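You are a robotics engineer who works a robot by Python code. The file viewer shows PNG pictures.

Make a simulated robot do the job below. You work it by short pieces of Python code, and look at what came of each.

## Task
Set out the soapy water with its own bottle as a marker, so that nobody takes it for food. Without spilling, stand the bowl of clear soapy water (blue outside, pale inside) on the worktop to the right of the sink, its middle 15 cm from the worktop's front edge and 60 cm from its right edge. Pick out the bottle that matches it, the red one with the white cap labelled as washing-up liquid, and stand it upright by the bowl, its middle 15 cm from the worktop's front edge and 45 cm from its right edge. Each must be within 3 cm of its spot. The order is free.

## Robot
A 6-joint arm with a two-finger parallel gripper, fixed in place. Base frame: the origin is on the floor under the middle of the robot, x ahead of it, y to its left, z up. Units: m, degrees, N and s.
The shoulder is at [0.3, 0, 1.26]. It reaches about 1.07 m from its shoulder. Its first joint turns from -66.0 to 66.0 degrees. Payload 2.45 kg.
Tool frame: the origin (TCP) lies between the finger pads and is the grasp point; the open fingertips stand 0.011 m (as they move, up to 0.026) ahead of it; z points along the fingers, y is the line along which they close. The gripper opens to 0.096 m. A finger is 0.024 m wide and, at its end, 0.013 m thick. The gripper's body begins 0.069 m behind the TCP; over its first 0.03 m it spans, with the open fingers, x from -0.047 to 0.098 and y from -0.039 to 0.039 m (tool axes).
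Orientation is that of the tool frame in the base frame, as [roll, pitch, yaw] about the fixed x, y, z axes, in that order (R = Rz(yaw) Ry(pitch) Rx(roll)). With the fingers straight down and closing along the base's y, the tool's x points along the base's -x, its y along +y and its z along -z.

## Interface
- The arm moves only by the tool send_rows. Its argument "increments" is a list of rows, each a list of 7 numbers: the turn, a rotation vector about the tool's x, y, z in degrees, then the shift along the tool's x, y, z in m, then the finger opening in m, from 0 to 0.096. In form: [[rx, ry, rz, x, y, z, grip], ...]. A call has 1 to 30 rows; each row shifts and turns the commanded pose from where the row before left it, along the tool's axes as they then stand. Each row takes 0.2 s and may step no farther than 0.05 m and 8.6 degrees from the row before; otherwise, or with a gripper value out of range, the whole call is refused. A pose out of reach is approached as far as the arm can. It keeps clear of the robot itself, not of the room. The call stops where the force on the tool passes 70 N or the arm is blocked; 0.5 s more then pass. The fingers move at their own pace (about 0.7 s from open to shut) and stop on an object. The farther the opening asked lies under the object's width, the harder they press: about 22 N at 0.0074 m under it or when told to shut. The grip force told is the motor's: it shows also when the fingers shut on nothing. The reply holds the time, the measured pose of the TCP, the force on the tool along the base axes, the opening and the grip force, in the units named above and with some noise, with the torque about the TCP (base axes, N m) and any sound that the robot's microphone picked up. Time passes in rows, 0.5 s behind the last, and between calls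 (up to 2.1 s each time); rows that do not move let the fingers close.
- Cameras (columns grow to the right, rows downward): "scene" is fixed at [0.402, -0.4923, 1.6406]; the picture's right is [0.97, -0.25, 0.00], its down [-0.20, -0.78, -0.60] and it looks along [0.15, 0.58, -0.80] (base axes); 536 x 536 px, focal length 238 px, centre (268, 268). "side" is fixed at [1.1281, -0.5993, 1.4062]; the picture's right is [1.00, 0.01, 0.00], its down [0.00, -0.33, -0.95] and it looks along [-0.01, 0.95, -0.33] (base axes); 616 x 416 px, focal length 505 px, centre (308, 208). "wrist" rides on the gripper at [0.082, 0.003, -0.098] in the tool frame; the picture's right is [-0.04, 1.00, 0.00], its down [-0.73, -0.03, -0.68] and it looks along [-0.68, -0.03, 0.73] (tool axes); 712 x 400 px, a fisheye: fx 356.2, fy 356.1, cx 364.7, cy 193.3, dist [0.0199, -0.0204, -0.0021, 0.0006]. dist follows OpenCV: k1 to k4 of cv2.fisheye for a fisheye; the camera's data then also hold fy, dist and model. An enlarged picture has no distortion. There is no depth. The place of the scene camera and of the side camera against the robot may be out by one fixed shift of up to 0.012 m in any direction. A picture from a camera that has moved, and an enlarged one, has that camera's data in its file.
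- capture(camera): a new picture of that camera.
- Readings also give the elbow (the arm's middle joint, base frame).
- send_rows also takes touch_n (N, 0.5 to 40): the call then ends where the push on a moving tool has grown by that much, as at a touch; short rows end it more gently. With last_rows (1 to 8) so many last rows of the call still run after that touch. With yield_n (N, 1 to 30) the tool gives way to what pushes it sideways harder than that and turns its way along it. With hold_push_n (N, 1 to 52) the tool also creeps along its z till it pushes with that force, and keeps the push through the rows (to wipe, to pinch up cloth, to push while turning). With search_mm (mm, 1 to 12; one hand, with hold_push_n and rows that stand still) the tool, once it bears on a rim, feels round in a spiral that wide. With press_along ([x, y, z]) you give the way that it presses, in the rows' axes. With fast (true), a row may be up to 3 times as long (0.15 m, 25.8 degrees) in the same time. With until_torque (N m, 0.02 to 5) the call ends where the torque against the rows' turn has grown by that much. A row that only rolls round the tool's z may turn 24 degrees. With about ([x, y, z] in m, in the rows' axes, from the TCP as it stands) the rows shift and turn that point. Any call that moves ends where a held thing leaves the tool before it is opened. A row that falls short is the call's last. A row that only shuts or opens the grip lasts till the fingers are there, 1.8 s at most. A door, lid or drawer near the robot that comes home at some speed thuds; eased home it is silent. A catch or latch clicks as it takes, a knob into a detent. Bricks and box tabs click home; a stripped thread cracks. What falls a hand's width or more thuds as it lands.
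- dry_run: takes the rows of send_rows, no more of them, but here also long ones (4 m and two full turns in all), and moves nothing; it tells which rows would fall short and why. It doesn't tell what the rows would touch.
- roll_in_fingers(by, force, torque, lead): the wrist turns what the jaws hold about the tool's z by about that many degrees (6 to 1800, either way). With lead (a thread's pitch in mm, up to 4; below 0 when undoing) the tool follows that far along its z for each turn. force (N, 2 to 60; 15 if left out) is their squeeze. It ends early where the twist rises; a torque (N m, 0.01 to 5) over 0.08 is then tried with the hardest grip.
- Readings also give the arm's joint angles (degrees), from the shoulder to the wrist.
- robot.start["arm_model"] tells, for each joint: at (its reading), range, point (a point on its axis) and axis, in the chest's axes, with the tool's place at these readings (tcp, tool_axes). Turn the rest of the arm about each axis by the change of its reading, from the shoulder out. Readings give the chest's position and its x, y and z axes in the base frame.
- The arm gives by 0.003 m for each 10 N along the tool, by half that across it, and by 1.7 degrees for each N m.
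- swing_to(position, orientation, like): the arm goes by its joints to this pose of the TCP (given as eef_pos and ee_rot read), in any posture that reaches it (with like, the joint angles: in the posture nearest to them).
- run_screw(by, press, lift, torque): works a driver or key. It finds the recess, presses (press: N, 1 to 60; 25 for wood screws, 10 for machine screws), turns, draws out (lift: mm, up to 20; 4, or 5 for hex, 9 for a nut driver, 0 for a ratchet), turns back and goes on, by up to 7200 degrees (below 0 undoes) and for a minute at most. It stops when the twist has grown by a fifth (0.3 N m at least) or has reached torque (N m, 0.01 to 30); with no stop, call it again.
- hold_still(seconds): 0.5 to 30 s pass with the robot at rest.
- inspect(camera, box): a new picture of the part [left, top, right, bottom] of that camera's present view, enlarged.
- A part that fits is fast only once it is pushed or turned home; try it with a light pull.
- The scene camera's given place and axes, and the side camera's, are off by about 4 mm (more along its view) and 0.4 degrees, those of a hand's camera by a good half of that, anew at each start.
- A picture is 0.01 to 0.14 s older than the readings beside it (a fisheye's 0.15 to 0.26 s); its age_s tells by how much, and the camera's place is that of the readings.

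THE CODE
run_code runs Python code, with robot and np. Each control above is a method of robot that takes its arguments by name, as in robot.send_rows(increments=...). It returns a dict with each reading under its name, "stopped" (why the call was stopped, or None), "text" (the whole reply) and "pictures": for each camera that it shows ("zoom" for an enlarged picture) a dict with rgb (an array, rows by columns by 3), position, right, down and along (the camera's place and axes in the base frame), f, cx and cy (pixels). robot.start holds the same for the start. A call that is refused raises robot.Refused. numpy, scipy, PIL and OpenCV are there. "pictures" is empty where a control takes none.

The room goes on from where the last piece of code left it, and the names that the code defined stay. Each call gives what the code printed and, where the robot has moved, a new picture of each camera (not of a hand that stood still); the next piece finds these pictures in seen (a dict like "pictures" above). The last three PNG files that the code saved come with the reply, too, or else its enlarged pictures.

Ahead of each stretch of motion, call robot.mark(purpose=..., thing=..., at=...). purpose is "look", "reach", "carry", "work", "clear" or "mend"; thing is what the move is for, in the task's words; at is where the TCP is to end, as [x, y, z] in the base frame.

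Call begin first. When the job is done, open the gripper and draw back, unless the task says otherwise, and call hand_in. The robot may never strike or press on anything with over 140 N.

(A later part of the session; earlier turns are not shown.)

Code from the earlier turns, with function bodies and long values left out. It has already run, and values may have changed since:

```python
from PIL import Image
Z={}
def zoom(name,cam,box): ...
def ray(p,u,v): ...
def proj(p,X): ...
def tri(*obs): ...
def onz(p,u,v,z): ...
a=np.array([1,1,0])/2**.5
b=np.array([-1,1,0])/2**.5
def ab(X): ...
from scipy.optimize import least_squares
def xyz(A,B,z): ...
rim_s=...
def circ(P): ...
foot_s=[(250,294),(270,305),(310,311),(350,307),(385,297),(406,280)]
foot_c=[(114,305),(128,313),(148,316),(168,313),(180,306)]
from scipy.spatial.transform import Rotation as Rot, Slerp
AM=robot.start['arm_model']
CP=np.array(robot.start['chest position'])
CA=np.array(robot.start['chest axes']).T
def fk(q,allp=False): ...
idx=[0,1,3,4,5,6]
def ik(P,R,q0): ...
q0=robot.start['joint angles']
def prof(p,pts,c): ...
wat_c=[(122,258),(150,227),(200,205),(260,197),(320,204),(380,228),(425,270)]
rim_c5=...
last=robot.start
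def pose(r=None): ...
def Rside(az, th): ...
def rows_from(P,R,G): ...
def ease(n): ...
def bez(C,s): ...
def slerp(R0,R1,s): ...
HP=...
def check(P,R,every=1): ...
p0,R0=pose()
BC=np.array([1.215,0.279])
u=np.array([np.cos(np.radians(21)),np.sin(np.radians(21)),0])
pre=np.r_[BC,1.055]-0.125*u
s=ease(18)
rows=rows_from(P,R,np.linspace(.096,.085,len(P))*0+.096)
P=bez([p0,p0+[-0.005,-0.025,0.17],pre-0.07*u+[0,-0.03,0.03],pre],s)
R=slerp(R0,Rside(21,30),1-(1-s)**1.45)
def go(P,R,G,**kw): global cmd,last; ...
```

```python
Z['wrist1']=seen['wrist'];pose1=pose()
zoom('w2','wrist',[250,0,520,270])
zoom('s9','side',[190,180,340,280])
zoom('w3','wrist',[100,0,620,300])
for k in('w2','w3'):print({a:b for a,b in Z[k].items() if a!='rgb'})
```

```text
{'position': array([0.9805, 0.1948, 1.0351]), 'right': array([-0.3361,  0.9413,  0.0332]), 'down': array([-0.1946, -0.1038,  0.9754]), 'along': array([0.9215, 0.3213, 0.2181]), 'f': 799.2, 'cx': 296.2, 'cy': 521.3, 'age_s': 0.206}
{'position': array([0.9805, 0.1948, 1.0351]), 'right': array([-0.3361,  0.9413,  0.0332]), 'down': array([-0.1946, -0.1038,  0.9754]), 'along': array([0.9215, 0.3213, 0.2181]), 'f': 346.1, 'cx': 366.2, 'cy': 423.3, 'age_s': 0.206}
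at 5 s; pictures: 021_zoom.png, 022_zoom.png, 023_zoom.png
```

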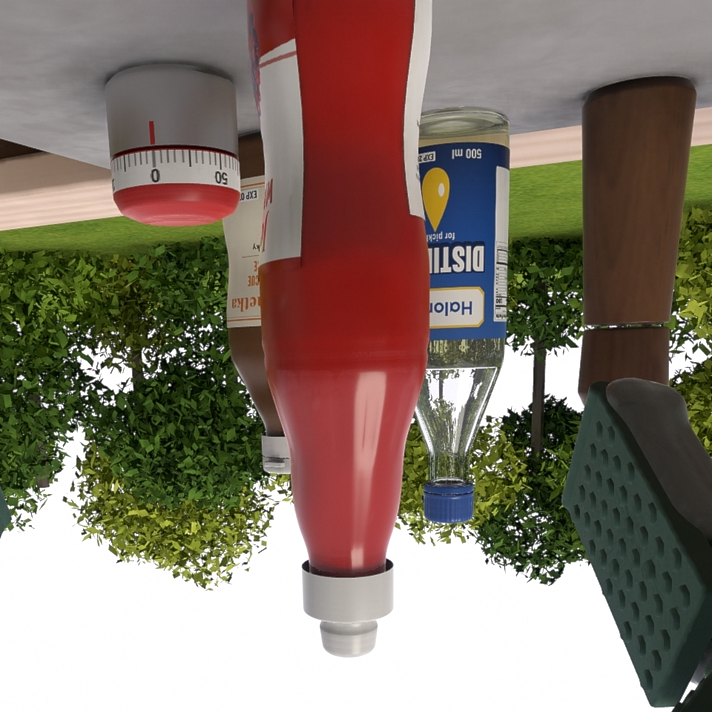

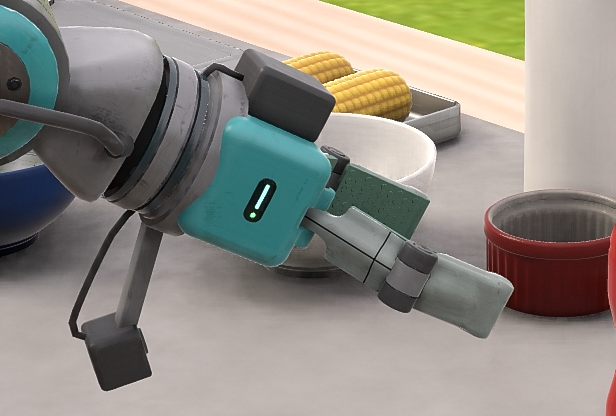

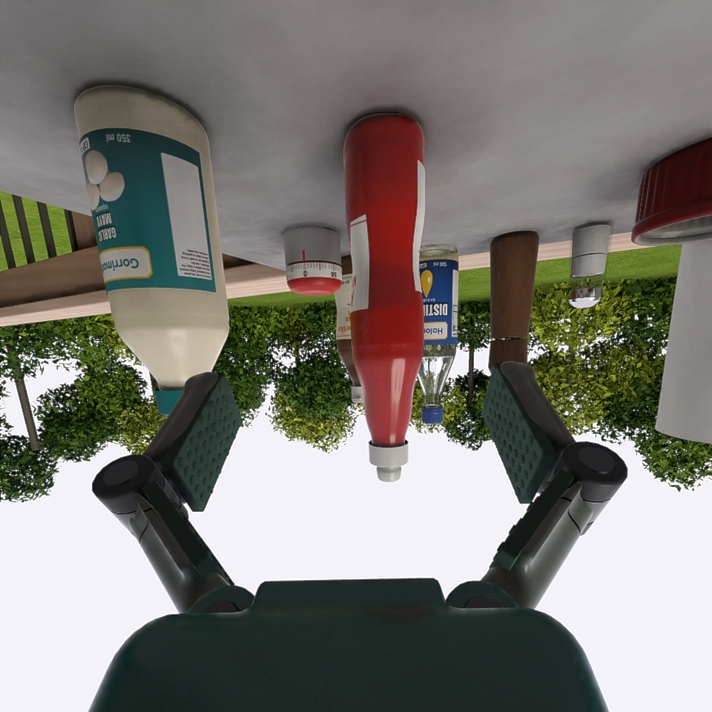

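```python
import copy
def camtype(k):
    p=Z[k]['position']
    if np.allclose(p,Z['scene']['position']):return 0
    if np.allclose(p,Z['side']['position']):return 1
    return 2
def corr(k,x):
    p=dict(Z[k]);t=camtype(k);M=np.c_[p['right'],p['down'],p['along']]
    d=x[3+6*t:6+6*t];r=x[6+6*t:9+6*t]
    p['position']=p['position']+M@d+(x[:3] if t<2 else 0)
    M=M@Rot.from_rotvec(r).as_matrix();p['right'],p['down'],p['along']=M.T
    return p
OBS={'BR':[('c2',503,249),('s5',456,62)],
'redtop':[('c6',356,41),('s3',260,30),('w2',349,648)],
'mayotip':[('c2',337,230),('s3',303,180)],
'pepper':[('c1',369,101),('s1',298,60)],
'bbq':[('c1',491,117),('s1',454,76)],
'vin':[('c1',442,82),('s1',378,26),('w2',449,519)],
'lab1':[('c6',203,336),('s8',201,89),('w2',301,256)],
'lab2':[('c6',159,430),('s8',200,224),('w2',295,39),('w1',672,365)],
'FR':[('c3',410,376)]}
# lines: (picture,u,v,edge)
LINES=[('c4',0,431,'f'),('c4',280,535,'f'),('c3',283,328,'f'),('c3',410,376,'f'),('c3',410,376,'r'),('c2',503,249,'r'),('s5',456,62,'r'),('s5',54,415,'r'),('s6',0,65,'f'),('s6',372,337,'f'),('s7',283,295,'f'),('s7',445,415,'f'),('w1',283,196,'f'),('w1',711,33,'f')]
del OBS['FR']
KNOWN=[('s9',501,310,pose1[0]+pose1[1]@np.array([0,-.052,.011]))]
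CIRC=[('s4',rim_s,'rim'),('c5',rim_c5,'rim'),('s4',foot_s,'foot'),('c4',foot_c,'foot'),
 ('w3',[(76,103),(85,90),(110,85),(150,92),(185,108),(205,130)],'mayo'),('s1',[(184,367),(195,380),(218,386),(240,382),(252,371)],'mayo'),('c3',[(166,87),(175,104),(192,113),(206,115)],'mayo'),('w1',[(347,295),(365,285),(395,281),(428,283)],'mayo')]
def BA():
    names=list(OBS);X0=np.concatenate([tri(*OBS[n])[0] for n in names])
    g0=[.92,.752,-.932,0, .807,.59,.987,.074,.034, 1.224,.146,.028]
    def f(x):
        c=x[:21];g=x[21:33];X=x[33:].reshape(-1,3);C={k:corr(k,c) for k in Z};res=[*(c[:3]/.006)]
        for t,sc in enumerate((1,1,.6)):
            res+=[*(c[3+6*t:6+6*t]/(np.array([.003,.003,.005])*sc)),*(c[6+6*t:9+6*t]/np.radians(.35*sc))]
        for n,Xi in zip(names,X):
            for k,u_,v_ in OBS[n]:
                res+=[*((proj(C[k],Xi)-[u_,v_])/C[k]['f']*np.linalg.norm(Xi-C[k]['position'])/.0012)]
        res.append((X[0,2]-g[0])/.0005)
        an=np.pi/4+g[3];aa=np.array([np.cos(an),np.sin(an),0]);bb=np.array([-np.sin(an),np.cos(an),0])
        for k,u_,v_,e in LINES:
            o,d=ray(C[k],u_,v_);L,q=(bb,aa*g[1]) if e=='f' else (aa,bb*g[2]);q=q+[0,0,g[0]];n=np.cross(d,L);res.append((q-o)@n/np.linalg.norm(n)/.0012)
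        for k,u_,v_,Xk in KNOWN: res+=[*((proj(C[k],Xk)-[u_,v_])/C[k]['f']*np.linalg.norm(Xk-C[k]['position'])/.002)]
        for k,pts,kind in CIRC:
            cc,zz,rr={'rim':(g[4:6],g[6],g[7]),'foot':(g[4:6],g[0]+.001,g[8]),'mayo':(g[9:11],g[0]+.002,g[11])}[kind]
            for p in pts:
                o,d=ray(C[k],*p);Q=o+d*(zz-o[2])/d[2];w=Q[:2]-cc;wn=w/np.linalg.norm(w)
                res.append((np.linalg.norm(w)-rr)*abs(d[2])/np.hypot(d[2],d[:2]@wn)/.0015)
        return np.array(res)
    s=least_squares(f,np.r_[np.zeros(21),g0,X0],x_scale=.01)
    sd=np.sqrt(np.diag(np.linalg.inv(s.jac.T@s.jac)))
    print('cost',s.cost,len(s.fun));print('cam',s.x[:21]);print('g',s.x[21:33]);print('sd',sd[21:33])
    for n,X in zip(names,s.x[33:].reshape(-1,3)):print(n,X)
    return s.x
bx=BA()
W=corr('w2',bx[:21])
for p in [(261,290),(430,290),(266,365),(426,365),(301,210),(411,214),(303,590),(393,590),(260,120),(421,120)]:
    o,d=ray(W,*p);print(p,np.degrees(np.arctan2(d[1],d[0])),o[2]+d[2]/np.hypot(*d[:2])*.25)
```

```text
cost 6.982028722881981 136
cam [-0.0008  0.0007 -0.0025 -0.0007  0.0004  0.0007 -0.0003 -0.0069 -0.0026
  0.0006  0.0001  0.0005  0.0045  0.0017  0.003  -0.0002 -0.0001 -0.0005
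  0.0004 -0.0006  0.    ]
g [ 0.9112  0.7618 -0.9248  0.0005  0.8004  0.6098  0.9797  0.0745  0.0346
  1.2255  0.1591  0.0295]
sd [0.0016 0.0031 0.0041 0.0036 0.0019 0.0042 0.0018 0.0006 0.0014 0.0019
 0.002  0.0007]
BR [1.6293 0.3223 0.9113]
redtop [1.2142 0.2936 1.1359]
mayotip [1.2255 0.1598 1.0972]
pepper [1.3516 0.527  1.0886]
bbq [1.4773 0.3688 1.1157]
vin [1.4187 0.4501 1.1472]
lab1 [1.1847 0.2696 1.0131]
lab2 [1.1854 0.2697 0.9621]
(261, 290) 17.307241829252796 1.019041743741897
(430, 290) 28.879755194780547 1.0209096730114582
(266, 365) 17.441136626313952 1.0412251961466434
(426, 365) 28.621228117842424 1.0427695260153755
(301, 210) 20.230842872600423 0.9967383024905473
(411, 214) 27.608545393756216 0.9992802887231964
(303, 590) 19.52356053622981 1.1137593201838094
(393, 590) 26.231018941279704 1.1142085558060981
(260, 120) 17.703671449968976 0.9719363435783949
(421, 120) 28.266345962143035 0.9741466804358908
at 5 s; pictures: none, as the robot has not moved
```

```python
p0,R0=pose()
gp=np.array([1.2135,0.2934,1.015]);u=np.array([np.cos(np.radians(19)),np.sin(np.radians(19)),0])
s=ease(9)
P=bez([p0,gp-0.075*u+[0,0,0.018],gp],s);R=slerp(R0,Rside(19,30),s*1.5)
robot.mark(purpose='reach',thing='red bottle of washing-up liquid',at=[float(x) for x in gp])
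G=np.r_[np.full(7,.096),.09,.082,.072]
P=np.r_[P,[P[-1]]];R=np.r_[R,[R[-1]]];G=np.r_[G,.040]
go(P,R,G);
```

```text
t: 7.3
eef_pos: [1.2132, 0.2937, 1.0142]
ee_rot: [179.7, 60.0, -160.7]
wrist_force: [0.6, 0.5, -0.8]
ft_torque: [-0.01, -0.06, -0.01]
gripper_width: 0.0492
grasp_force: 18.8
joint angles: [-17.4, 53.0, 0.0, 57.9, 2.6, -50.8, -2.6]
elbow: [0.6624, 0.1126, 1.0241]
joints allow a turn about the tool's z of: [170.0, -170.0]
chest position: [0.3026, 0.0008, 1.2583]
chest axes: [[1.0, 0.0, -0.0021], [0.0, 1.0, -0.0005], [0.0021, 0.0005, 1.0]]
aim [1.2135 0.2934 1.015 ] [-180.   60. -161.]
at 7 s; pictures: scene, wrist, side
```

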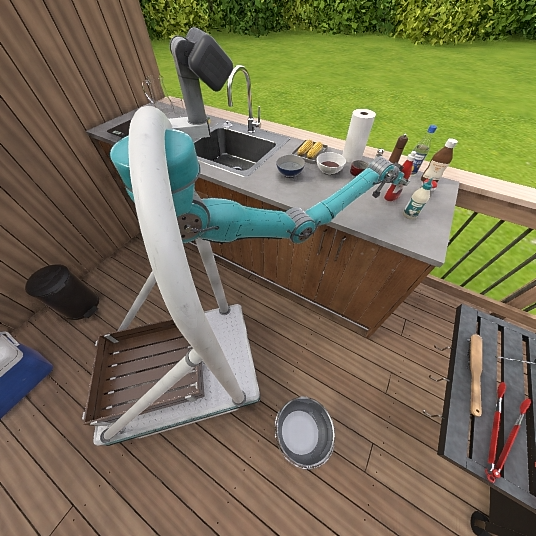

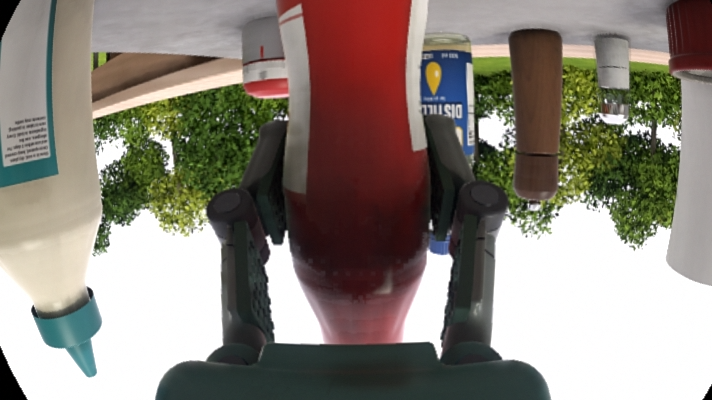

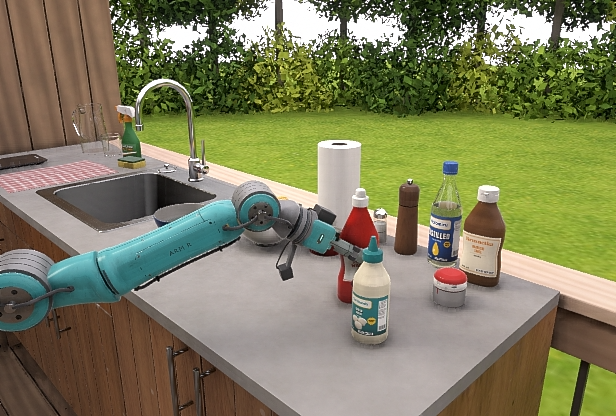

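```python
Z['wrist2']=seen['wrist'];pose2=pose()
zoom('s10','side',[270,180,420,310])
zoom('c7','scene',[385,205,465,285])
zoom('w4','wrist',[60,0,660,300])
OBS['mayotip'].append(('wrist2',90,375))
bx=BA()
```

```text
cost 8.338224750892053 138
cam [-0.0003  0.0008 -0.0032 -0.0004  0.0005  0.0009  0.0001 -0.0071 -0.0026
  0.0004  0.0002  0.0009  0.0049  0.0014  0.0029  0.      0.0004 -0.0006
  0.0014 -0.0012 -0.0009]
g [ 0.9113  0.7617 -0.9247  0.0005  0.8006  0.6092  0.9797  0.0745  0.0345
  1.2254  0.1589  0.0296]
sd [0.0016 0.0031 0.0041 0.0036 0.0019 0.0042 0.0018 0.0006 0.0014 0.0019
 0.002  0.0007]
BR [1.6288 0.3219 0.9113]
redtop [1.2141 0.2933 1.1358]
mayotip [1.2256 0.1592 1.0966]
pepper [1.3514 0.5265 1.0885]
bbq [1.477  0.3684 1.1155]
vin [1.4185 0.4498 1.147 ]
lab1 [1.1847 0.2695 1.0131]
lab2 [1.1855 0.2697 0.9619]
at 7 s; pictures: 026_zoom.png, 027_zoom.png, 028_zoom.png
```

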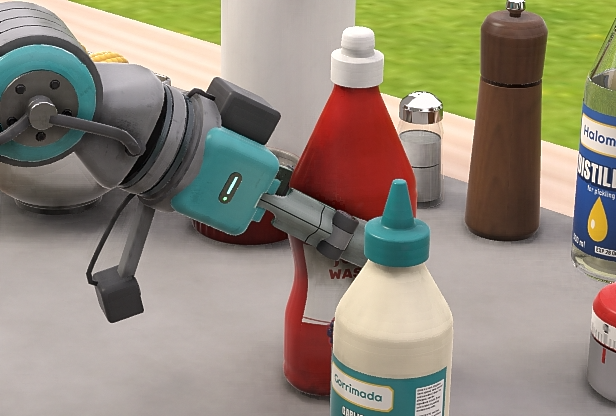

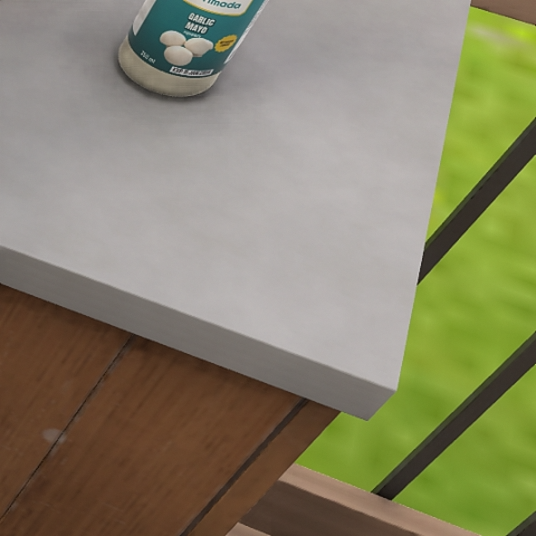

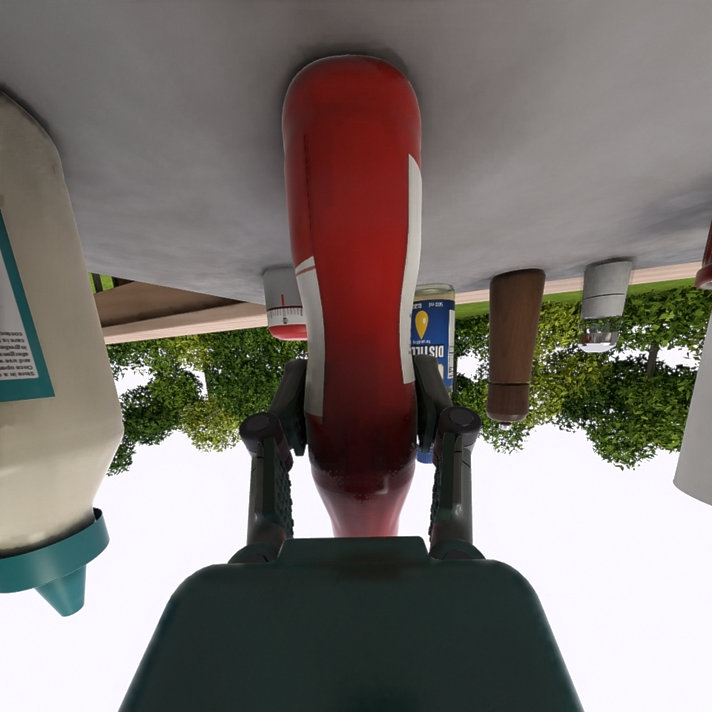

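```python
FA,RB,ZT=0.7617,-0.9247,0.9113
Tb=xyz(FA+.15,RB+.45,1.0148);Tw=xyz(FA+.15,RB+.60,ZT);print(Tb,Tw)
p0,R0=cmd
s=ease(15)
e=Tb+[0,0,.005]
P=bez([p0,p0+[-0.005,0,.05],e+[0,0,.045],e],s);R=slerp(R0,Rside(23,30),s)
check(P,R,3)
robot.mark(purpose='carry',thing='red bottle of washing-up liquid',at=[float(x) for x in Tb])
go(P,R,.040)
p0,R0=cmd
P=np.array([p0-[0,0,.002*i] for i in range(5)]);R=np.array([R0]*5)
go(P,R,.040,touch_n=3.5);
```

```text
[0.9803 0.309  1.0148] [0.8743 0.4151 0.9113]
0 [1.2135 0.2934 1.015 ] [-17.5  53.7  56.3   1.7 -50.   -1.9] clear 0.041 elbow a,z 0.55 1.03
3 [1.2052 0.2939 1.029 ] [-17.6  53.1  59.7   2.  -52.8  -2.1] clear 0.055 elbow a,z 0.55 1.03
6 [1.145  0.2978 1.0494] [-19.1  46.3  76.4   1.3 -62.7  -1.2] clear 0.076 elbow a,z 0.53 0.98
9 [1.0455 0.3046 1.0504] [-22.4  36.1  96.5  -0.7 -72.6   0.6] clear 0.077 elbow a,z 0.48 0.92
12 [0.9872 0.3085 1.0324] [-24.7  29.4 105.7  -1.9 -75.2   1.5] clear 0.059 elbow a,z 0.45 0.89
15 [0.9803 0.309  1.0198] [-24.8  27.8 106.3  -1.7 -74.2   1.4] clear 0.046 elbow a,z 0.44 0.89
t: 10.9
eef_pos: [0.9794, 0.3073, 1.0218]
ee_rot: [-179.6, 60.2, -156.5]
wrist_force: [1.5, 1.3, 1.4]
ft_torque: [-0.02, 0.06, -0.02]
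gripper_width: 0.0475
grasp_force: 20.3
joint angles: [-24.8, 27.4, 0.0, 107.4, -1.6, -74.5, 1.1]
elbow: [0.5196, 0.1004, 0.8837]
joints allow a turn about the tool's z of: [170.0, -170.0]
chest position: [0.3024, 0.0008, 1.2584]
chest axes: [[1.0, 0.0, -0.0019], [0.0, 1.0, -0.0005], [0.0019, 0.0005, 1.0]]
aim [0.9803 0.309  1.0198] [-180.   60. -157.]
t: 11.9
eef_pos: [0.9794, 0.3072, 1.0217]
ee_rot: [-179.8, 60.3, -156.4]
wrist_force: [1.6, 0.9, -1.4]
ft_torque: [-0.01, 0.04, 0.0]
gripper_width: 0.0475
grasp_force: 20.0
joint angles: [-24.8, 27.4, 0.0, 107.4, -1.6, -74.6, 1.1]
elbow: [0.5196, 0.1004, 0.8837]
joints allow a turn about the tool's z of: [170.0, -170.0]
chest position: [0.3024, 0.0008, 1.2584]
chest axes: [[1.0, 0.0, -0.0019], [0.0, 1.0, -0.0005], [0.0019, 0.0005, 1.0]]
stopped in row 2: the force on the tool changed by as much as was asked; the commanded pose now lies on the row's line, as far along as the tool got
aim [0.9803 0.309  1.0118] [-180.   60. -157.]
at 12 s; pictures: scene, wrist, side
```

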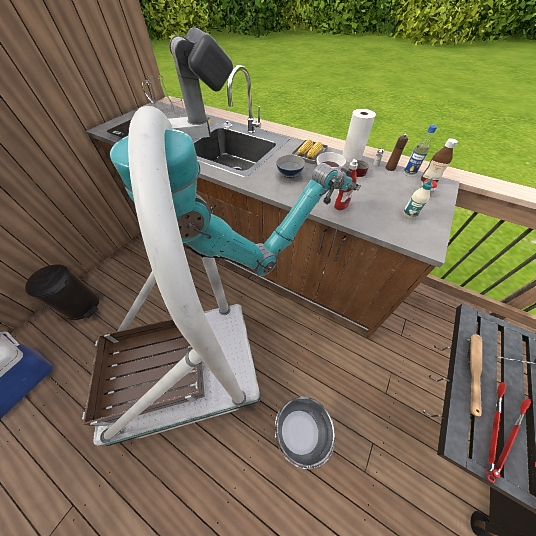

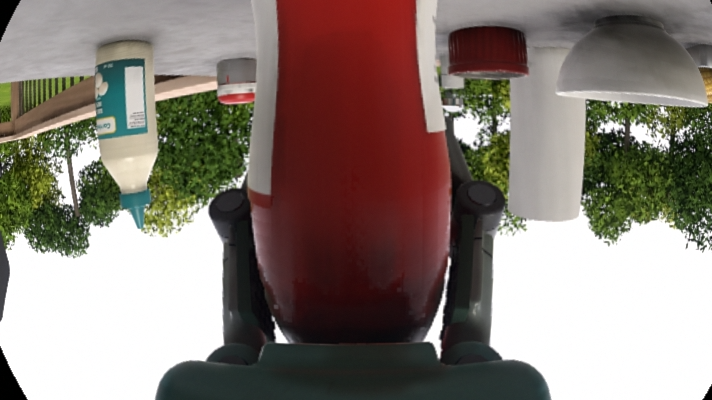

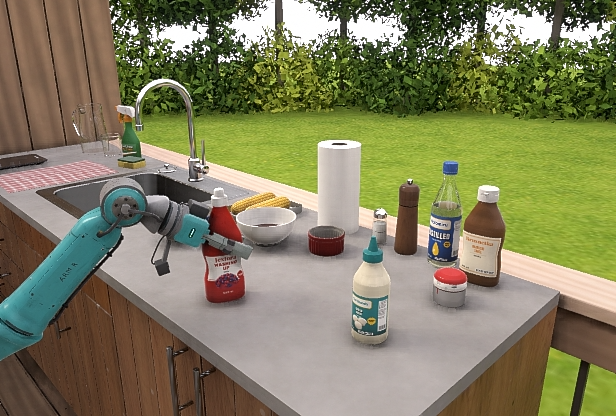

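```python
Z['wrist3']=seen['wrist'];pose3=pose()
zoom('s11','side',[150,175,290,315])
zoom('c8','scene',[315,150,385,220])
zoom('w5','wrist',[60,0,660,300])
```

```text
at 12 s; pictures: 032_zoom.png, 033_zoom.png, 034_zoom.png
```

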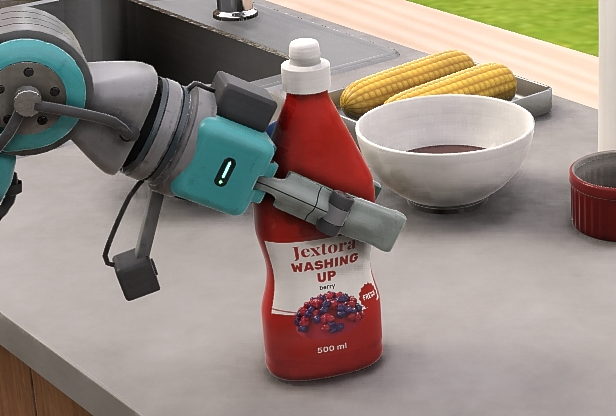

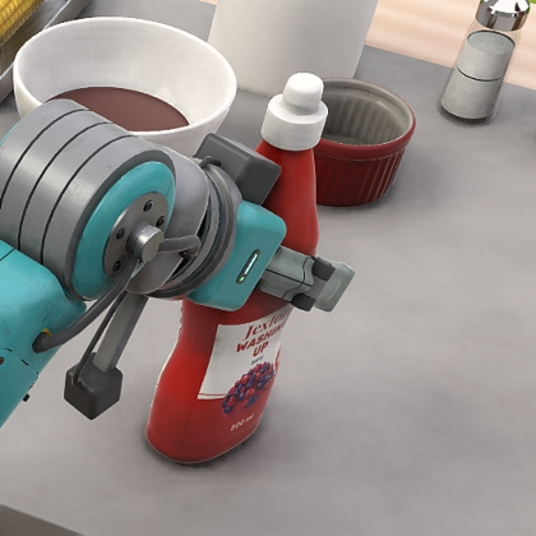

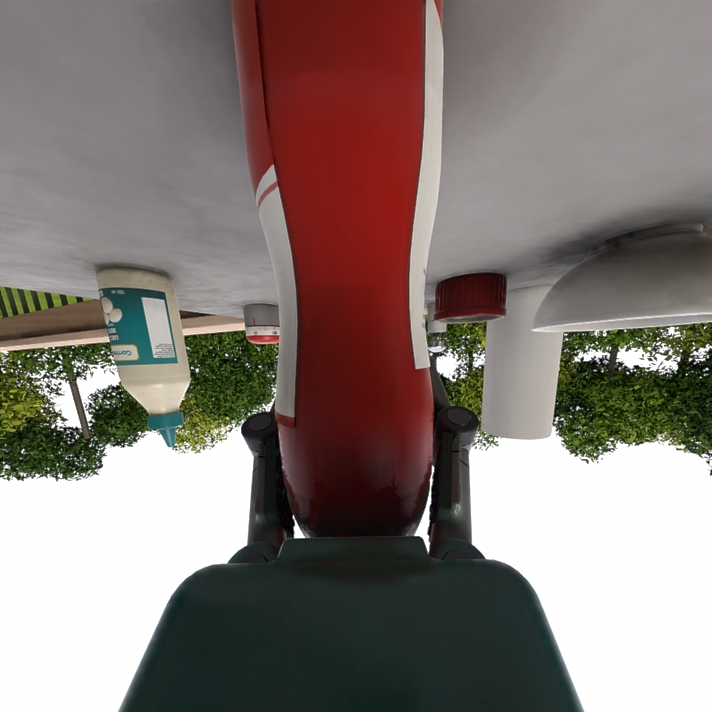

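```python
C=lambda k:corr(k,bx[:21])
def rel(X): return np.array([X[:2]@a[:2]-FA,X[:2]@b[:2]-RB])
X,e=tri((C('c8'),305,82),(C('s11'),304,42));print('top',X,e,rel(X))
X,e=tri((C('c8'),219,324),(C('s11'),265,242),(C('w5'),295,417));print('lab1',X,e)
X,e=tri((C('c8'),197,398),(C('s11'),272,313),(C('w5'),273,164));print('lab2',X,e)
for p in [(146,435),(160,453),(187,463),(215,458),(240,443),(258,425)]: print(onz(C('c8'),*p,ZT+.002))
print()
for p in [(265,362),(275,376),(300,380),(340,375),(370,366),(382,353)]: print(onz(C('s11'),*p,ZT+.002))
print()
for p in [(78,478),(85,495),(110,510),(140,513),(170,507),(200,490),(218,470)]: print(onz(C('c6'),*p,ZT+.002))
```

```text
top [0.9538 0.2947 1.1358] [3.294446074786481e-05, 3.294446074798557e-05] [0.1211 0.4587]
lab1 [0.9266 0.2686 1.0127] [0.0003662625956439073, 0.0007383394989472227, 0.0006295532959780632]
lab2 [0.9273 0.2696 0.9614] [0.00028123368253924245, 0.000192381387546674, 0.0004306101306717576]
[0.92   0.2992 0.9133]
[0.9213 0.2815 0.9133]
[0.9332 0.2688 0.9133]
[0.9515 0.2688 0.9133]
[0.9722 0.2778 0.9133]
[0.9903 0.2906 0.9133]

[0.9148 0.2931 0.9133]
[0.9251 0.2743 0.9133]
[0.9425 0.2692 0.9133]
[0.9676 0.2759 0.9133]
[0.9857 0.2881 0.9133]
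[0.9914 0.306  0.9133]

[1.181  0.2993 0.9133]
[1.1772 0.2862 0.9133]
[1.1829 0.2725 0.9133]
[1.1961 0.2666 0.9133]
[1.2131 0.267  0.9133]
[1.2351 0.2752 0.9133]
[1.2529 0.2872 0.9133]
at 12 s; pictures: none, as the robot has not moved
```

```python
p0,R0=pose()
d=np.array([0.9803-0.9538,0.309-0.2947,0])
s=ease(7)
P=bez([p0,p0+[0,0,.016],p0+d+[0,0,.010]],s);R=np.array([R0]*len(P))
robot.mark(purpose='mend',thing='red bottle of washing-up liquid',at=[float(x) for x in p0+d])
go(P,R,.034)
zoom('s12','side',[160,170,300,310])
zoom('c9','scene',[315,145,385,215]);
```

```text
t: 13.6
eef_pos: [1.0055, 0.3228, 1.0315]
ee_rot: [179.8, 60.1, -156.5]
wrist_force: [0.0, -0.9, -4.9]
ft_torque: [0.05, -0.12, -0.01]
gripper_width: 0.0475
grasp_force: 20.1
joint angles: [-24.8, 31.4, 0.0, 102.2, -0.9, -73.3, 0.9]
elbow: [0.5412, 0.1109, 0.9024]
joints allow a turn about the tool's z of: [170.0, -170.0]
chest position: [0.3026, 0.0009, 1.2583]
chest axes: [[1.0, 0.0, -0.0021], [0.0, 1.0, -0.0006], [0.0021, 0.0006, 1.0]]
aim [1.0059 0.3215 1.0317] [-179.8   60.3 -156.4]
at 14 s; pictures: scene, wrist, side, 036_zoom.png, 037_zoom.png
```

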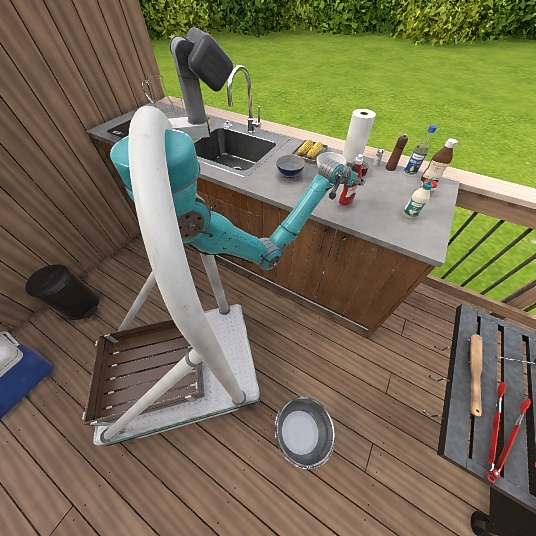

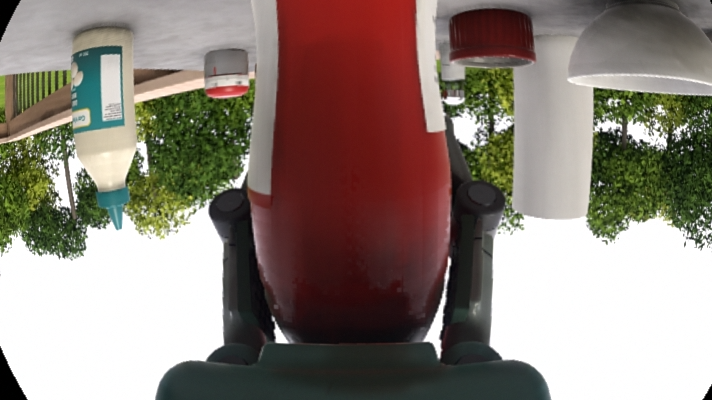

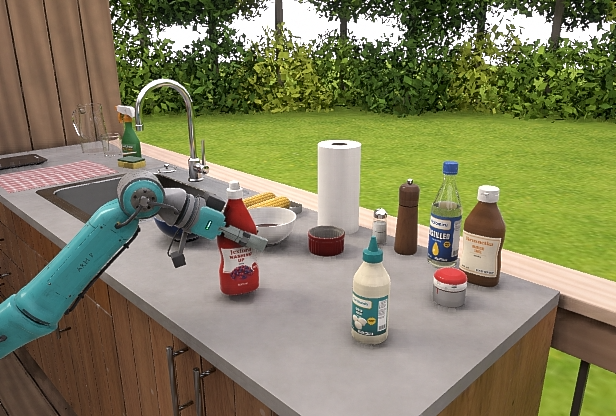

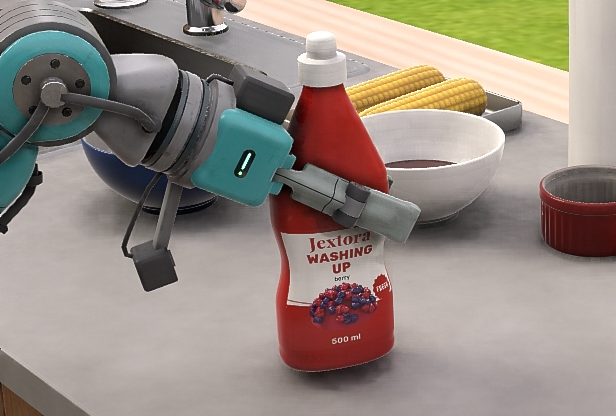

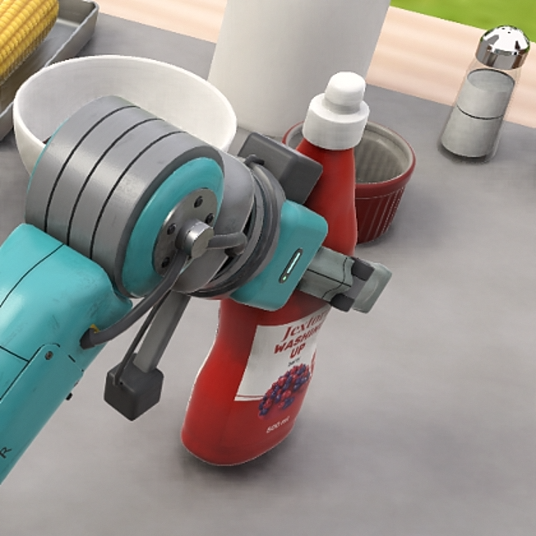

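```python
X,e=tri((C('c9'),347,81),(C('s12'),320,36));print('top',X,e,rel(X))
p0,R0=pose()
P=np.array([p0-[0,0,h] for h in (0,.004,.007,.009,.0105,.0115)]);R=np.array([R0]*len(P))
robot.mark(purpose='carry',thing='red bottle of washing-up liquid',at=[float(x) for x in P[-1]])
go(P,R,.034,touch_n=5);
```

```text
top [0.9808 0.3079 1.1458] [0.0002266231229669778, 0.00022662312296647884] [0.1496 0.4489]
t: 15.4
eef_pos: [1.0051, 0.3222, 1.0204]
ee_rot: [179.8, 60.1, -156.5]
wrist_force: [-0.4, 1.1, -6.0]
ft_torque: [0.1, -0.13, 0.02]
gripper_width: 0.0475
grasp_force: 19.8
joint angles: [-24.8, 30.6, 0.0, 101.9, -0.9, -72.3, 0.9]
elbow: [0.5377, 0.1084, 0.8988]
joints allow a turn about the tool's z of: [170.0, -170.0]
chest position: [0.3026, 0.0009, 1.2583]
chest axes: [[1.0, 0.0, -0.002], [0.0, 1.0, -0.0006], [0.002, 0.0006, 1.0]]
stopped in row 5: the force on the tool changed by as much as was asked; the commanded pose now lies on the row's line, as far along as the tool got
aim [1.0055 0.3228 1.02  ] [ 179.8   60.1 -156.5]
at 15 s; pictures: scene, wrist, side
```

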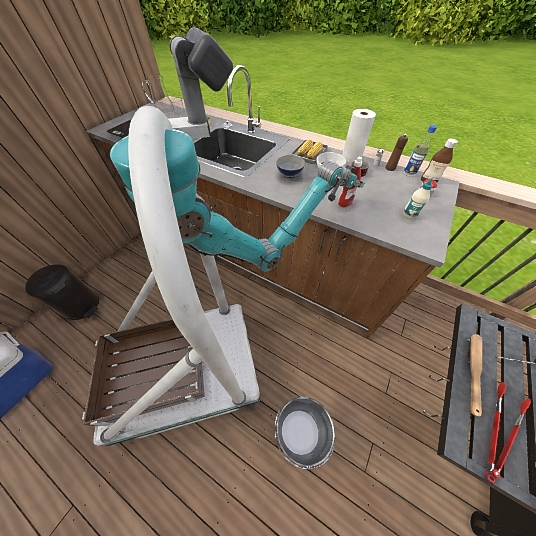

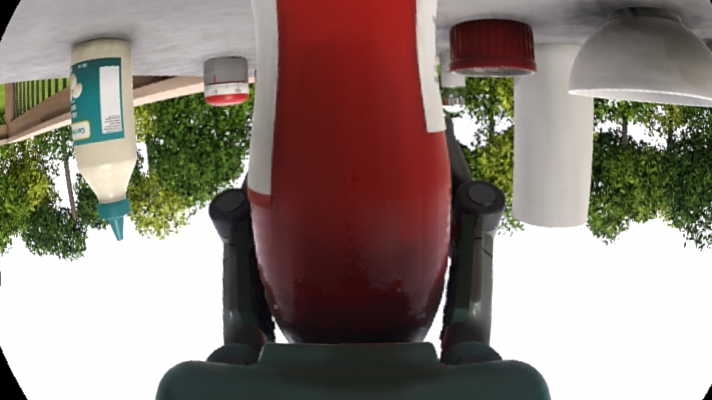

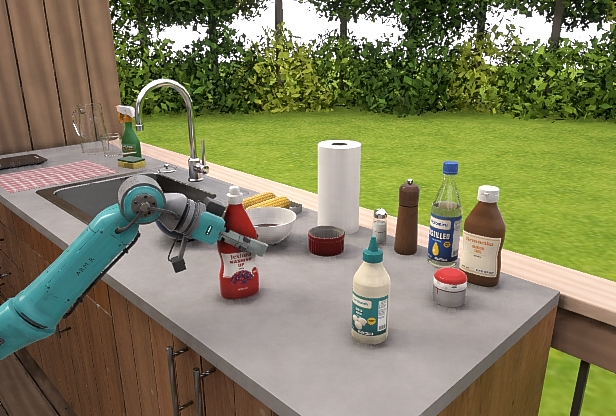

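```python
BW=np.array([0.8006,0.6092]);ZR=0.9797;RR=0.0745
im=Z['s4']['rgb'].astype(float)
Image.fromarray(Z['s4']['rgb'][60:330,120:510]).resize((1170,810),Image.BICUBIC).save('b.png')
def Rrim(az,lean):
    az,l=np.radians([az,lean]);z=np.array([np.cos(az)*np.sin(l),np.sin(az)*np.sin(l),-np.cos(l)]);x=np.array([-np.sin(az),np.cos(az),0]);return np.c_[x,np.cross(z,x),z]
U=lambda az:np.array([np.cos(np.radians(az)),np.sin(np.radians(az)),0])
for name,c in(('pick',BW),('place',Tw[:2])):
  for lean in (20,24,28):
    for az in (-10,15,35,50,70,100):
        q,e=ik(np.r_[c,ZR-.002]-.072*U(az),Rrim(az,lean),[-45,35,0,90,0,-105,-90]);print(name,lean,az,np.round(q[idx],1),round(e,4))
print(circ([onz(C('c5'),*p,.949) for p in wat_c]),circ([onz(C('c5'),*p,ZR) for p in rim_c5]))
```

```text
pick 20 -10 [ -60.7   50.9   71.2  -20.7 -113.8 -209.1] 0.0
pick 20 15 [ -57.8   44.4   84.5  -14.7 -113.2 -234.8] 0.0
pick 20 35 [ -54.    41.5   90.3   -6.9 -112.6 -254.7] 0.0
pick 20 50 [ -50.6   40.8   91.7   -0.2 -112.5   90.5] 0.0
pick 20 70 [ -46.2   41.9   89.5    8.6 -112.7   70.8] 0.0
pick 20 100 [ -41.3   47.6   77.9   18.6 -113.7   40.6] 0.0
pick 24 -10 [ -61.8   49.9   72.3  -24.7 -112.3 -209.7] 0.0
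pick 24 15 [ -58.7   42.8   86.7  -17.5 -110.7 -235.2] 0.0
pick 24 35 [ -54.5   39.6   93.    -8.3 -109.6 -254.9] 0.0
pick 24 50 [ -50.7   38.9   94.5   -0.3 -109.4   90.5] 0.0
pick 24 70 [ -45.7   40.1   92.1   10.3 -109.8   71.1] 0.0
pick 24 100 [ -40.3   46.3   79.5   22.2 -111.7   41.2] 0.0
pick 28 -10 [ -62.8   48.9   73.2  -28.6 -110.6 -210.2] 0.0
pick 28 15 [ -59.5   41.2   88.7  -20.3 -108.  -235.5] 0.0
pick 28 35 [ -54.9   37.8   95.5   -9.6 -106.4 -255. ] 0.0
pick 28 50 [ -50.7   36.9   97.1   -0.3 -106.    90.5] 0.0
pick 28 70 [ -45.1   38.2   94.5   11.9 -106.7   71.2] 0.0
pick 28 100 [ -39.3   45.1   81.    25.7 -109.5   41.6] 0.0
place 20 -10 [ -45.7   38.2   96.9  -19.5 -122.  -226.6] 0.0
place 20 15 [ -41.    34.1  105.   -10.1 -120.6 -250.5] 0.0
place 20 35 [ -36.    33.   107.2   -0.4 -120.2 -269.3] 0.0
place 20 50 [ -32.1   33.6  106.2    7.  -120.4   76.7] 0.0
place 20 70 [ -27.7   36.   101.3   15.6 -121.3   57.8] 0.0
place 20 100 [ -24.1   42.7   88.    23.4 -123.3   28.3] 0.0
place 24 -10 [ -46.8   36.9   98.4  -23.  -119.5 -227.4] 0.0
place 24 15 [ -41.7   32.4  107.2  -11.9 -117.4 -250.9] 0.0
place 24 35 [ -36.    31.2  109.6   -0.5 -116.8 -269.3] 0.0
place 24 50 [ -31.7   31.8  108.5    8.3 -117.1   76.9] 0.0
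place 24 70 [ -26.8   34.5  103.2   18.5 -118.4   58.4] 0.0
place 24 100 [ -22.9   41.9   88.5   27.7 -121.5   29.5] 0.0
place 28 -10 [ -47.9   35.6   99.6  -26.5 -116.9 -228. ] 0.0
place 28 15 [ -42.3   30.7  109.2  -13.7 -114.  -251.1] 0.0
place 28 35 [ -36.1   29.3  111.9   -0.5 -113.2 -269.3] 0.0
place 28 50 [ -31.2   29.9  110.7    9.5 -113.6   77.1] 0.0
place 28 70 [ -25.8   32.9  104.9   21.2 -115.4   58.8] 0.0
place 28 100 [ -21.7   41.    89.    31.9 -119.7   30.4] 0.0
(array([0.8008, 0.6094, 0.0605]), np.float64(0.0012862783577134301)) (array([0.8009, 0.6097, 0.0743]), np.float64(0.0012918442671572827))
at 15 s; pictures: b.png
```

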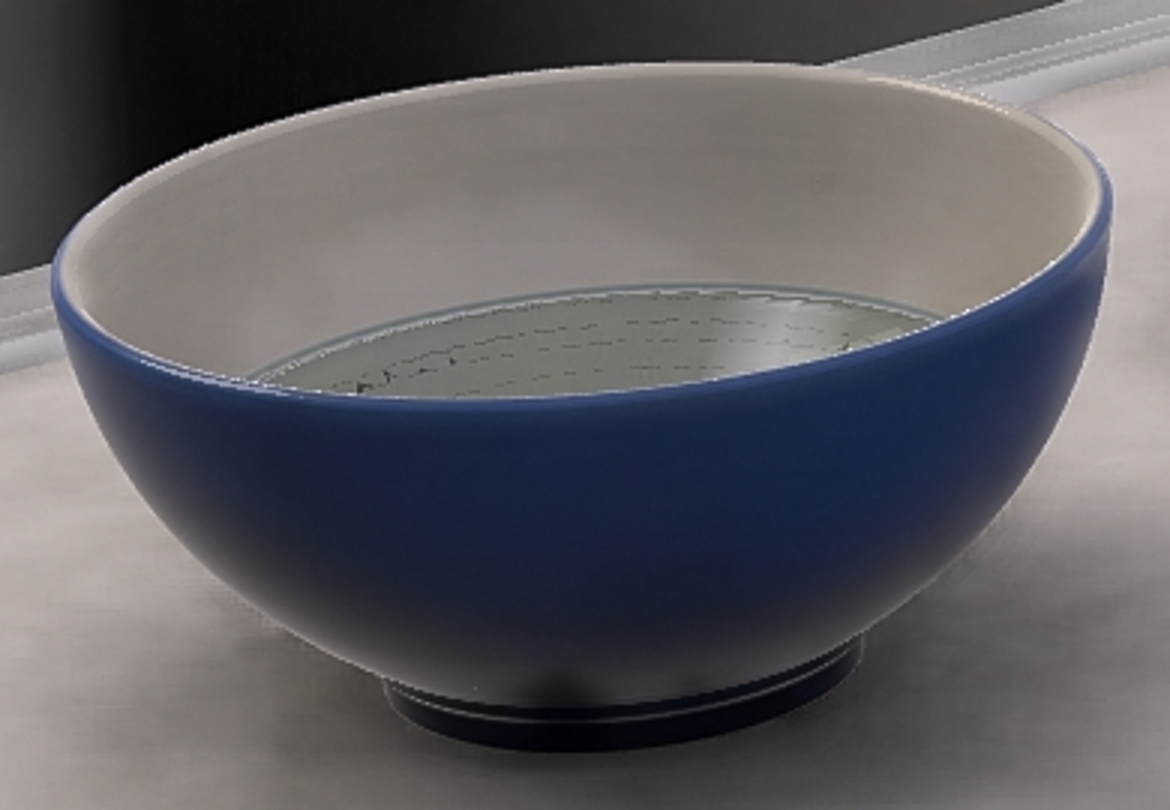

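```python
sil=[(53,300),(70,370),(100,440),(150,512),(210,572),(290,630),(380,678),(1113,220),(1100,320),(1070,410),(1030,485),(970,555),(900,612)]
rays=[ray(C('s4'),120+u_/3,60+v_/3) for u_,v_ in sil]
dd=np.linspace(0,.058,200)
def rp(c,d): return c[0]-c[1]*d-c[2]*d**2*10-c[3]*d**6*1e6
def f(c):
    out=[]
    for o,d in rays:
        Q=o+d*((ZR-dd-o[2])/d[2])[:,None];out.append(np.min(np.hypot(*(Q[:,:2]-BW-[c[4],0]).T)-rp(c,dd)))
    return out
sfit=least_squares(f,[.0745,.1,.5,.3,0]);print(sfit.x,np.abs(sfit.fun).max())
for d in (0,.005,.01,.015,.02,.025,.03,.035,.04,.05):print(d,rp(sfit.x,d),np.degrees(np.arctan((rp(sfit.x,d)-rp(sfit.x,d+1e-4))/1e-4)))
def Rg(az,lean,phi): return Rrim(az,lean)@Rot.from_euler('y',phi,degrees=True).as_matrix()
for name,c,azs in(('pick',BW,(0,5,15)),('place',Tw[:2],(-25,-15,-5))):
  for phi in (12,16,20):
    for az in azs:
        out=[]
        for h in (0,.04):
            q,e=ik(np.r_[c,ZR-.002+h]-.072*U(az),Rg(az,19,phi),[-45,35,0,90,0,-105,120]);out.append(np.round(q[idx],1))
        print(name,phi,az,*out)
```

```text
[ 0.0745 -0.0128  0.8858  0.1222 -0.0001] 0.0005976490160025452
0 0.07445845330321511 -0.6798487978942358
0.005 0.07430077248283287 4.386661840388667
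0.01 0.07370009637269653 9.38945142996833
0.015 0.0726553940941822 14.274669735001826
0.02 0.07116265667486338 19.024742746302394
0.025 0.06921146078643138 23.665033362839964
0.03 0.06678015797778346 28.260201067908554
0.035 0.06382968940327924 32.900434956369374
0.04 0.06029602604616513 37.677974154589755
0.05 0.051043167868249965 47.8329144122537
pick 12 0 [ -57.5   43.4   85.8   -9.5 -108.5  140.8] [ -57.5   46.5   86.6   -9.8 -112.3  140.1]
pick 12 5 [ -56.6   42.6   87.6   -7.3 -108.7  135.9] [ -56.6   45.7   88.3   -7.5 -112.5  135.4]
pick 12 15 [ -54.5   41.3   90.2   -2.6 -109.2  126.2] [ -54.5   44.4   90.9   -2.7 -113.1  126. ]
pick 16 0 [ -56.7   41.8   88.4   -6.6 -106.3  140.8] [ -56.7   45.    89.2   -6.7 -110.1  140.3]
pick 16 5 [ -55.7   41.1   89.8   -4.  -106.6  136. ] [ -55.7   44.3   90.6   -4.1 -110.5  135.7]
pick 16 15 [ -53.4   40.1   91.9    1.3 -107.4  126.4] [ -53.4   43.3   92.7    1.3 -111.4  126.5]
pick 20 0 [ -55.8   40.3   90.7   -3.6 -103.9  140.8] [ -55.8   43.4   91.6   -3.7 -107.8  140.5]
pick 20 5 [ -54.7   39.7   91.9   -0.7 -104.3  136. ] [ -54.7   42.9   92.8   -0.7 -108.3  135.9]
pick 20 15 [ -52.3   38.9   93.4    5.1 -105.4  126.5] [ -52.3   42.1   94.2    5.3 -109.4  126.9]
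place 12 -25 [ -45.5   37.2   98.3  -14.9 -116.6  149.5] [ -45.5   40.6   99.   -15.5 -120.6  148.2]
place 12 -15 [ -43.7   35.3  102.   -10.6 -116.6  140.2] [ -43.7   38.9  102.7  -11.  -120.8  139.3]
place 12 -5 [ -41.6   33.9  104.8   -5.7 -116.8  131. ] [ -41.6   37.6  105.5   -6.  -121.1  130.5]
place 16 -25 [ -44.9   35.6  100.9  -12.6 -113.9  149.8] [ -44.9   39.   101.7  -13.  -118.1  148.7]
place 16 -15 [ -42.9   33.9  104.2   -7.5 -114.1  140.7] [ -42.9   37.5  105.    -7.7 -118.5  140. ]
place 16 -5 [ -40.5   32.7  106.5   -1.9 -114.6  131.6] [ -40.5   36.4  107.3   -2.  -119.1  131.5]
place 20 -25 [ -44.2   33.9  103.3  -10.2 -111.1  150. ] [ -44.2   37.4  104.1  -10.5 -115.4  149.1]
place 20 -15 [ -41.9   32.4  106.2   -4.3 -111.5  141. ] [ -41.9   36.   107.    -4.5 -115.9  140.6]
place 20 -5 [ -39.3   31.4  108.1    1.9 -112.2  132.1] [ -39.3   35.1  108.9    2.  -116.8  132.3]
at 15 s; pictures: none, as the robot has not moved
```

```python
BT=np.array([0.9806,0.3076])
def hand_pts(g):
    w=g/2+.013
    return np.array([[sx*.012,sy*w,.026-.015*g/.096] for sx in(-1,1) for sy in(-1,1)]+[[sx*.018,sy*(w+.014),-.03] for sx in(-1,1) for sy in(-1,1)]+[[.1,sy*.03,-.08] for sy in(-1,1)]+[[.12,sy*.03,-.12] for sy in(-1,1)]+[[-.055,sy*.039,-.075] for sy in(-1,1)])
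def clear2(P,R,G,bowl=BW,every=1):
    q=np.array(last['joint angles'])
    for i,(p,r,g) in enumerate(zip(P,R,G)):
        q,e=ik(p,r,q);H=p+hand_pts(g)@r.T
        cb=np.min(np.hypot(np.maximum(np.hypot(*(H[:,:2]-bowl).T)-RR,0),np.maximum(H[:,2]-ZR,0)))
        D=H[:,:2]-BT;t=np.clip(D@U(23)[:2],-.016,.016);ct=np.min(np.linalg.norm(D-t[:,None]*U(23)[:2],axis=1))-.026
        if i%every==0 or i==len(P)-1:print(i,p,np.round(q[idx],1),'bowl %.3f bottle %.3f top %.3f'%(cb,ct,H[:,2].min()-ZT))
p0,R0=pose()
ret=p0-0.115*U(23.5)+[0,0,.03]
s=ease(7)
P1=np.r_[[p0,p0-[0,0,.0008],p0-[0,0,.0008]],bez([p0-[0,0,.0008],p0-.06*U(23.5)+[0,0,.005],ret],s)[1:]];R1=np.array([R0]*len(P1));G1=np.r_[.034,.034,np.full(8,.088)]
clear2(P1,R1,G1)
AZ,LEAN,PHI=5,16,21
RG=Rg(AZ,LEAN,PHI)
GP=np.r_[BW,ZR-.001]-.0725*U(AZ)
preb=GP-.06*RG[:,2]
s=ease(26);s=0.6*s+0.4*np.linspace(0,1,27)
P2=bez([ret,ret+[-.04,.03,.02],preb+[0.02,-.07,.035],preb],s);R2=slerp(R0,RG,s);G2=np.interp(s,[0,.2,.7,1],[.088,.088,.036,.036])
last_=last;clear2(P2,R2,G2)
rr=np.array(rows_from(P2,R2,G2));print(np.linalg.norm(rr[:,:3],axis=1).max())
```

```text
0 [1.0051 0.3222 1.0204] [-24.8  30.7 101.2  -1.  -71.8   0.9] bowl 0.232 bottle 0.010 top 0.062
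1 [1.0051 0.3222 1.0196] [-24.8  30.6 101.2  -1.  -71.7   0.9] bowl 0.232 bottle 0.010 top 0.061
2 [1.0051 0.3222 1.0196] [-24.8  30.6 101.2  -1.  -71.7   0.9] bowl 0.206 bottle 0.010 top 0.061
3 [0.999  0.3196 1.0203] [-24.8  30.  102.5  -1.  -72.4   0.9] bowl 0.205 bottle 0.010 top 0.062
4 [0.9835 0.3128 1.0227] [-24.8  28.4 105.7  -1.  -74.    0.9] bowl 0.204 bottle 0.014 top 0.064
5 [0.9625 0.3037 1.0271] [-24.9  26.5 109.9  -1.  -76.4   0.9] bowl 0.205 bottle 0.027 top 0.069
6 [0.9401 0.2939 1.0337] [-24.9  24.7 114.4  -1.1 -79.    0.9] bowl 0.208 bottle 0.028 top 0.076
7 [0.9198 0.2851 1.0412] [-25.   23.3 118.4  -1.1 -81.6   0.9] bowl 0.214 bottle 0.036 top 0.083
8 [0.9052 0.2788 1.0477] [-25.1  22.5 121.2  -1.2 -83.7   0.9] bowl 0.219 bottle 0.046 top 0.090
9 [0.8996 0.2763 1.0504] [-25.1  22.2 122.3  -1.2 -84.5   0.9] bowl 0.221 bottle 0.050 top 0.092
0 [0.8996 0.2763 1.0504] [-25.1  22.2 122.3  -1.2 -84.5   0.9] bowl 0.221 bottle 0.050 top 0.092
1 [0.8974 0.2781 1.0515] [-25.6  22.6 122.4  -2.1 -85.7   3.2] bowl 0.219 bottle 0.050 top 0.094
2 [0.8943 0.2809 1.0527] [-26.3  23.1 122.5  -3.2 -87.2   6.1] bowl 0.216 bottle 0.051 top 0.097
3 [0.8903 0.2848 1.0542] [-27.2  23.7 122.5  -4.6 -89.1   9.5] bowl 0.213 bottle 0.052 top 0.100
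4 [0.8853 0.2902 1.0557] [-28.4  24.4 122.5  -6.1 -91.2  13.5] bowl 0.208 bottle 0.052 top 0.103
5 [0.8793 0.2972 1.0572] [-29.7  25.3 122.4  -7.7 -93.6  17.9] bowl 0.201 bottle 0.054 top 0.108
6 [0.8722 0.306  1.0587] [-31.3  26.3 122.1  -9.4 -96.2  22.7] bowl 0.193 bottle 0.057 top 0.113
7 [0.864  0.3167 1.06  ] [-33.   27.4 121.6 -11.1 -99.   27.9] bowl 0.185 bottle 0.062 top 0.117
8 [0.8549 0.3291 1.0612] [ -34.8   28.5  121.   -12.6 -101.8   33.5] bowl 0.175 bottle 0.069 top 0.116
9 [0.8449 0.3434 1.062 ] [ -36.8   29.8  120.1  -14.  -104.6   39.4] bowl 0.165 bottle 0.080 top 0.115
10 [0.8342 0.3591 1.0626] [ -38.8   31.1  119.   -15.1 -107.3   45.5] bowl 0.153 bottle 0.094 top 0.114
11 [0.823  0.3763 1.0628] [ -40.7   32.4  117.7  -15.9 -109.8   52. ] bowl 0.141 bottle 0.112 top 0.114
12 [0.8114 0.3944 1.0627] [ -42.7   33.8  116.2  -16.2 -112.1   58.7] bowl 0.128 bottle 0.132 top 0.113
13 [0.7998 0.4132 1.0621] [ -44.5   35.1  114.5  -16.1 -114.1   65.7] bowl 0.116 bottle 0.154 top 0.113
14 [0.7883 0.4323 1.0611] [ -46.2   36.3  112.7  -15.6 -115.8   72.8] bowl 0.103 bottle 0.168 top 0.113
15 [0.7771 0.4514 1.0597] [ -47.7   37.5  110.9  -14.6 -117.    80. ] bowl 0.092 bottle 0.181 top 0.112
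16 [0.7666 0.4699 1.058 ] [ -49.    38.5  109.   -13.3 -117.9   87.2] bowl 0.083 bottle 0.195 top 0.111
17 [0.7569 0.4877 1.0558] [ -50.2   39.4  107.2  -11.7 -118.4   94.3] bowl 0.075 bottle 0.207 top 0.111
18 [0.7481 0.5043 1.0534] [ -51.1   40.2  105.4   -9.8 -118.5  101.1] bowl 0.068 bottle 0.219 top 0.109
19 [0.7404 0.5196 1.0507] [ -51.9   40.9  103.8   -7.9 -118.3  107.6] bowl 0.060 bottle 0.230 top 0.107
20 [0.7337 0.5332 1.0479] [ -52.5   41.4  102.4   -6.  -117.9  113.6] bowl 0.056 bottle 0.240 top 0.104
21 [0.7282 0.5452 1.045 ] [ -52.9   41.7  101.1   -4.1 -117.3  119.1] bowl 0.053 bottle 0.249 top 0.101
22 [0.7238 0.5555 1.0421] [ -53.2   42.   100.1   -2.3 -116.5  124. ] bowl 0.050 bottle 0.257 top 0.098
23 [0.7204 0.564  1.0393] [ -53.4   42.1   99.2   -0.7 -115.7  128.3] bowl 0.048 bottle 0.263 top 0.096
24 [0.7178 0.5709 1.0367] [ -53.5   42.2   98.5    0.7 -114.9  132. ] bowl 0.045 bottle 0.267 top 0.094
25 [0.716  0.5762 1.0344] [ -53.6   42.2   97.9    1.8 -114.2  135. ] bowl 0.042 bottle 0.271 top 0.092
26 [0.7149 0.5801 1.0325] [ -53.6   42.1   97.5    2.8 -113.6  137.3] bowl 0.039 bottle 0.274 top 0.090
5.9074814746110675
at 15 s; pictures: none, as the robot has not moved
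```

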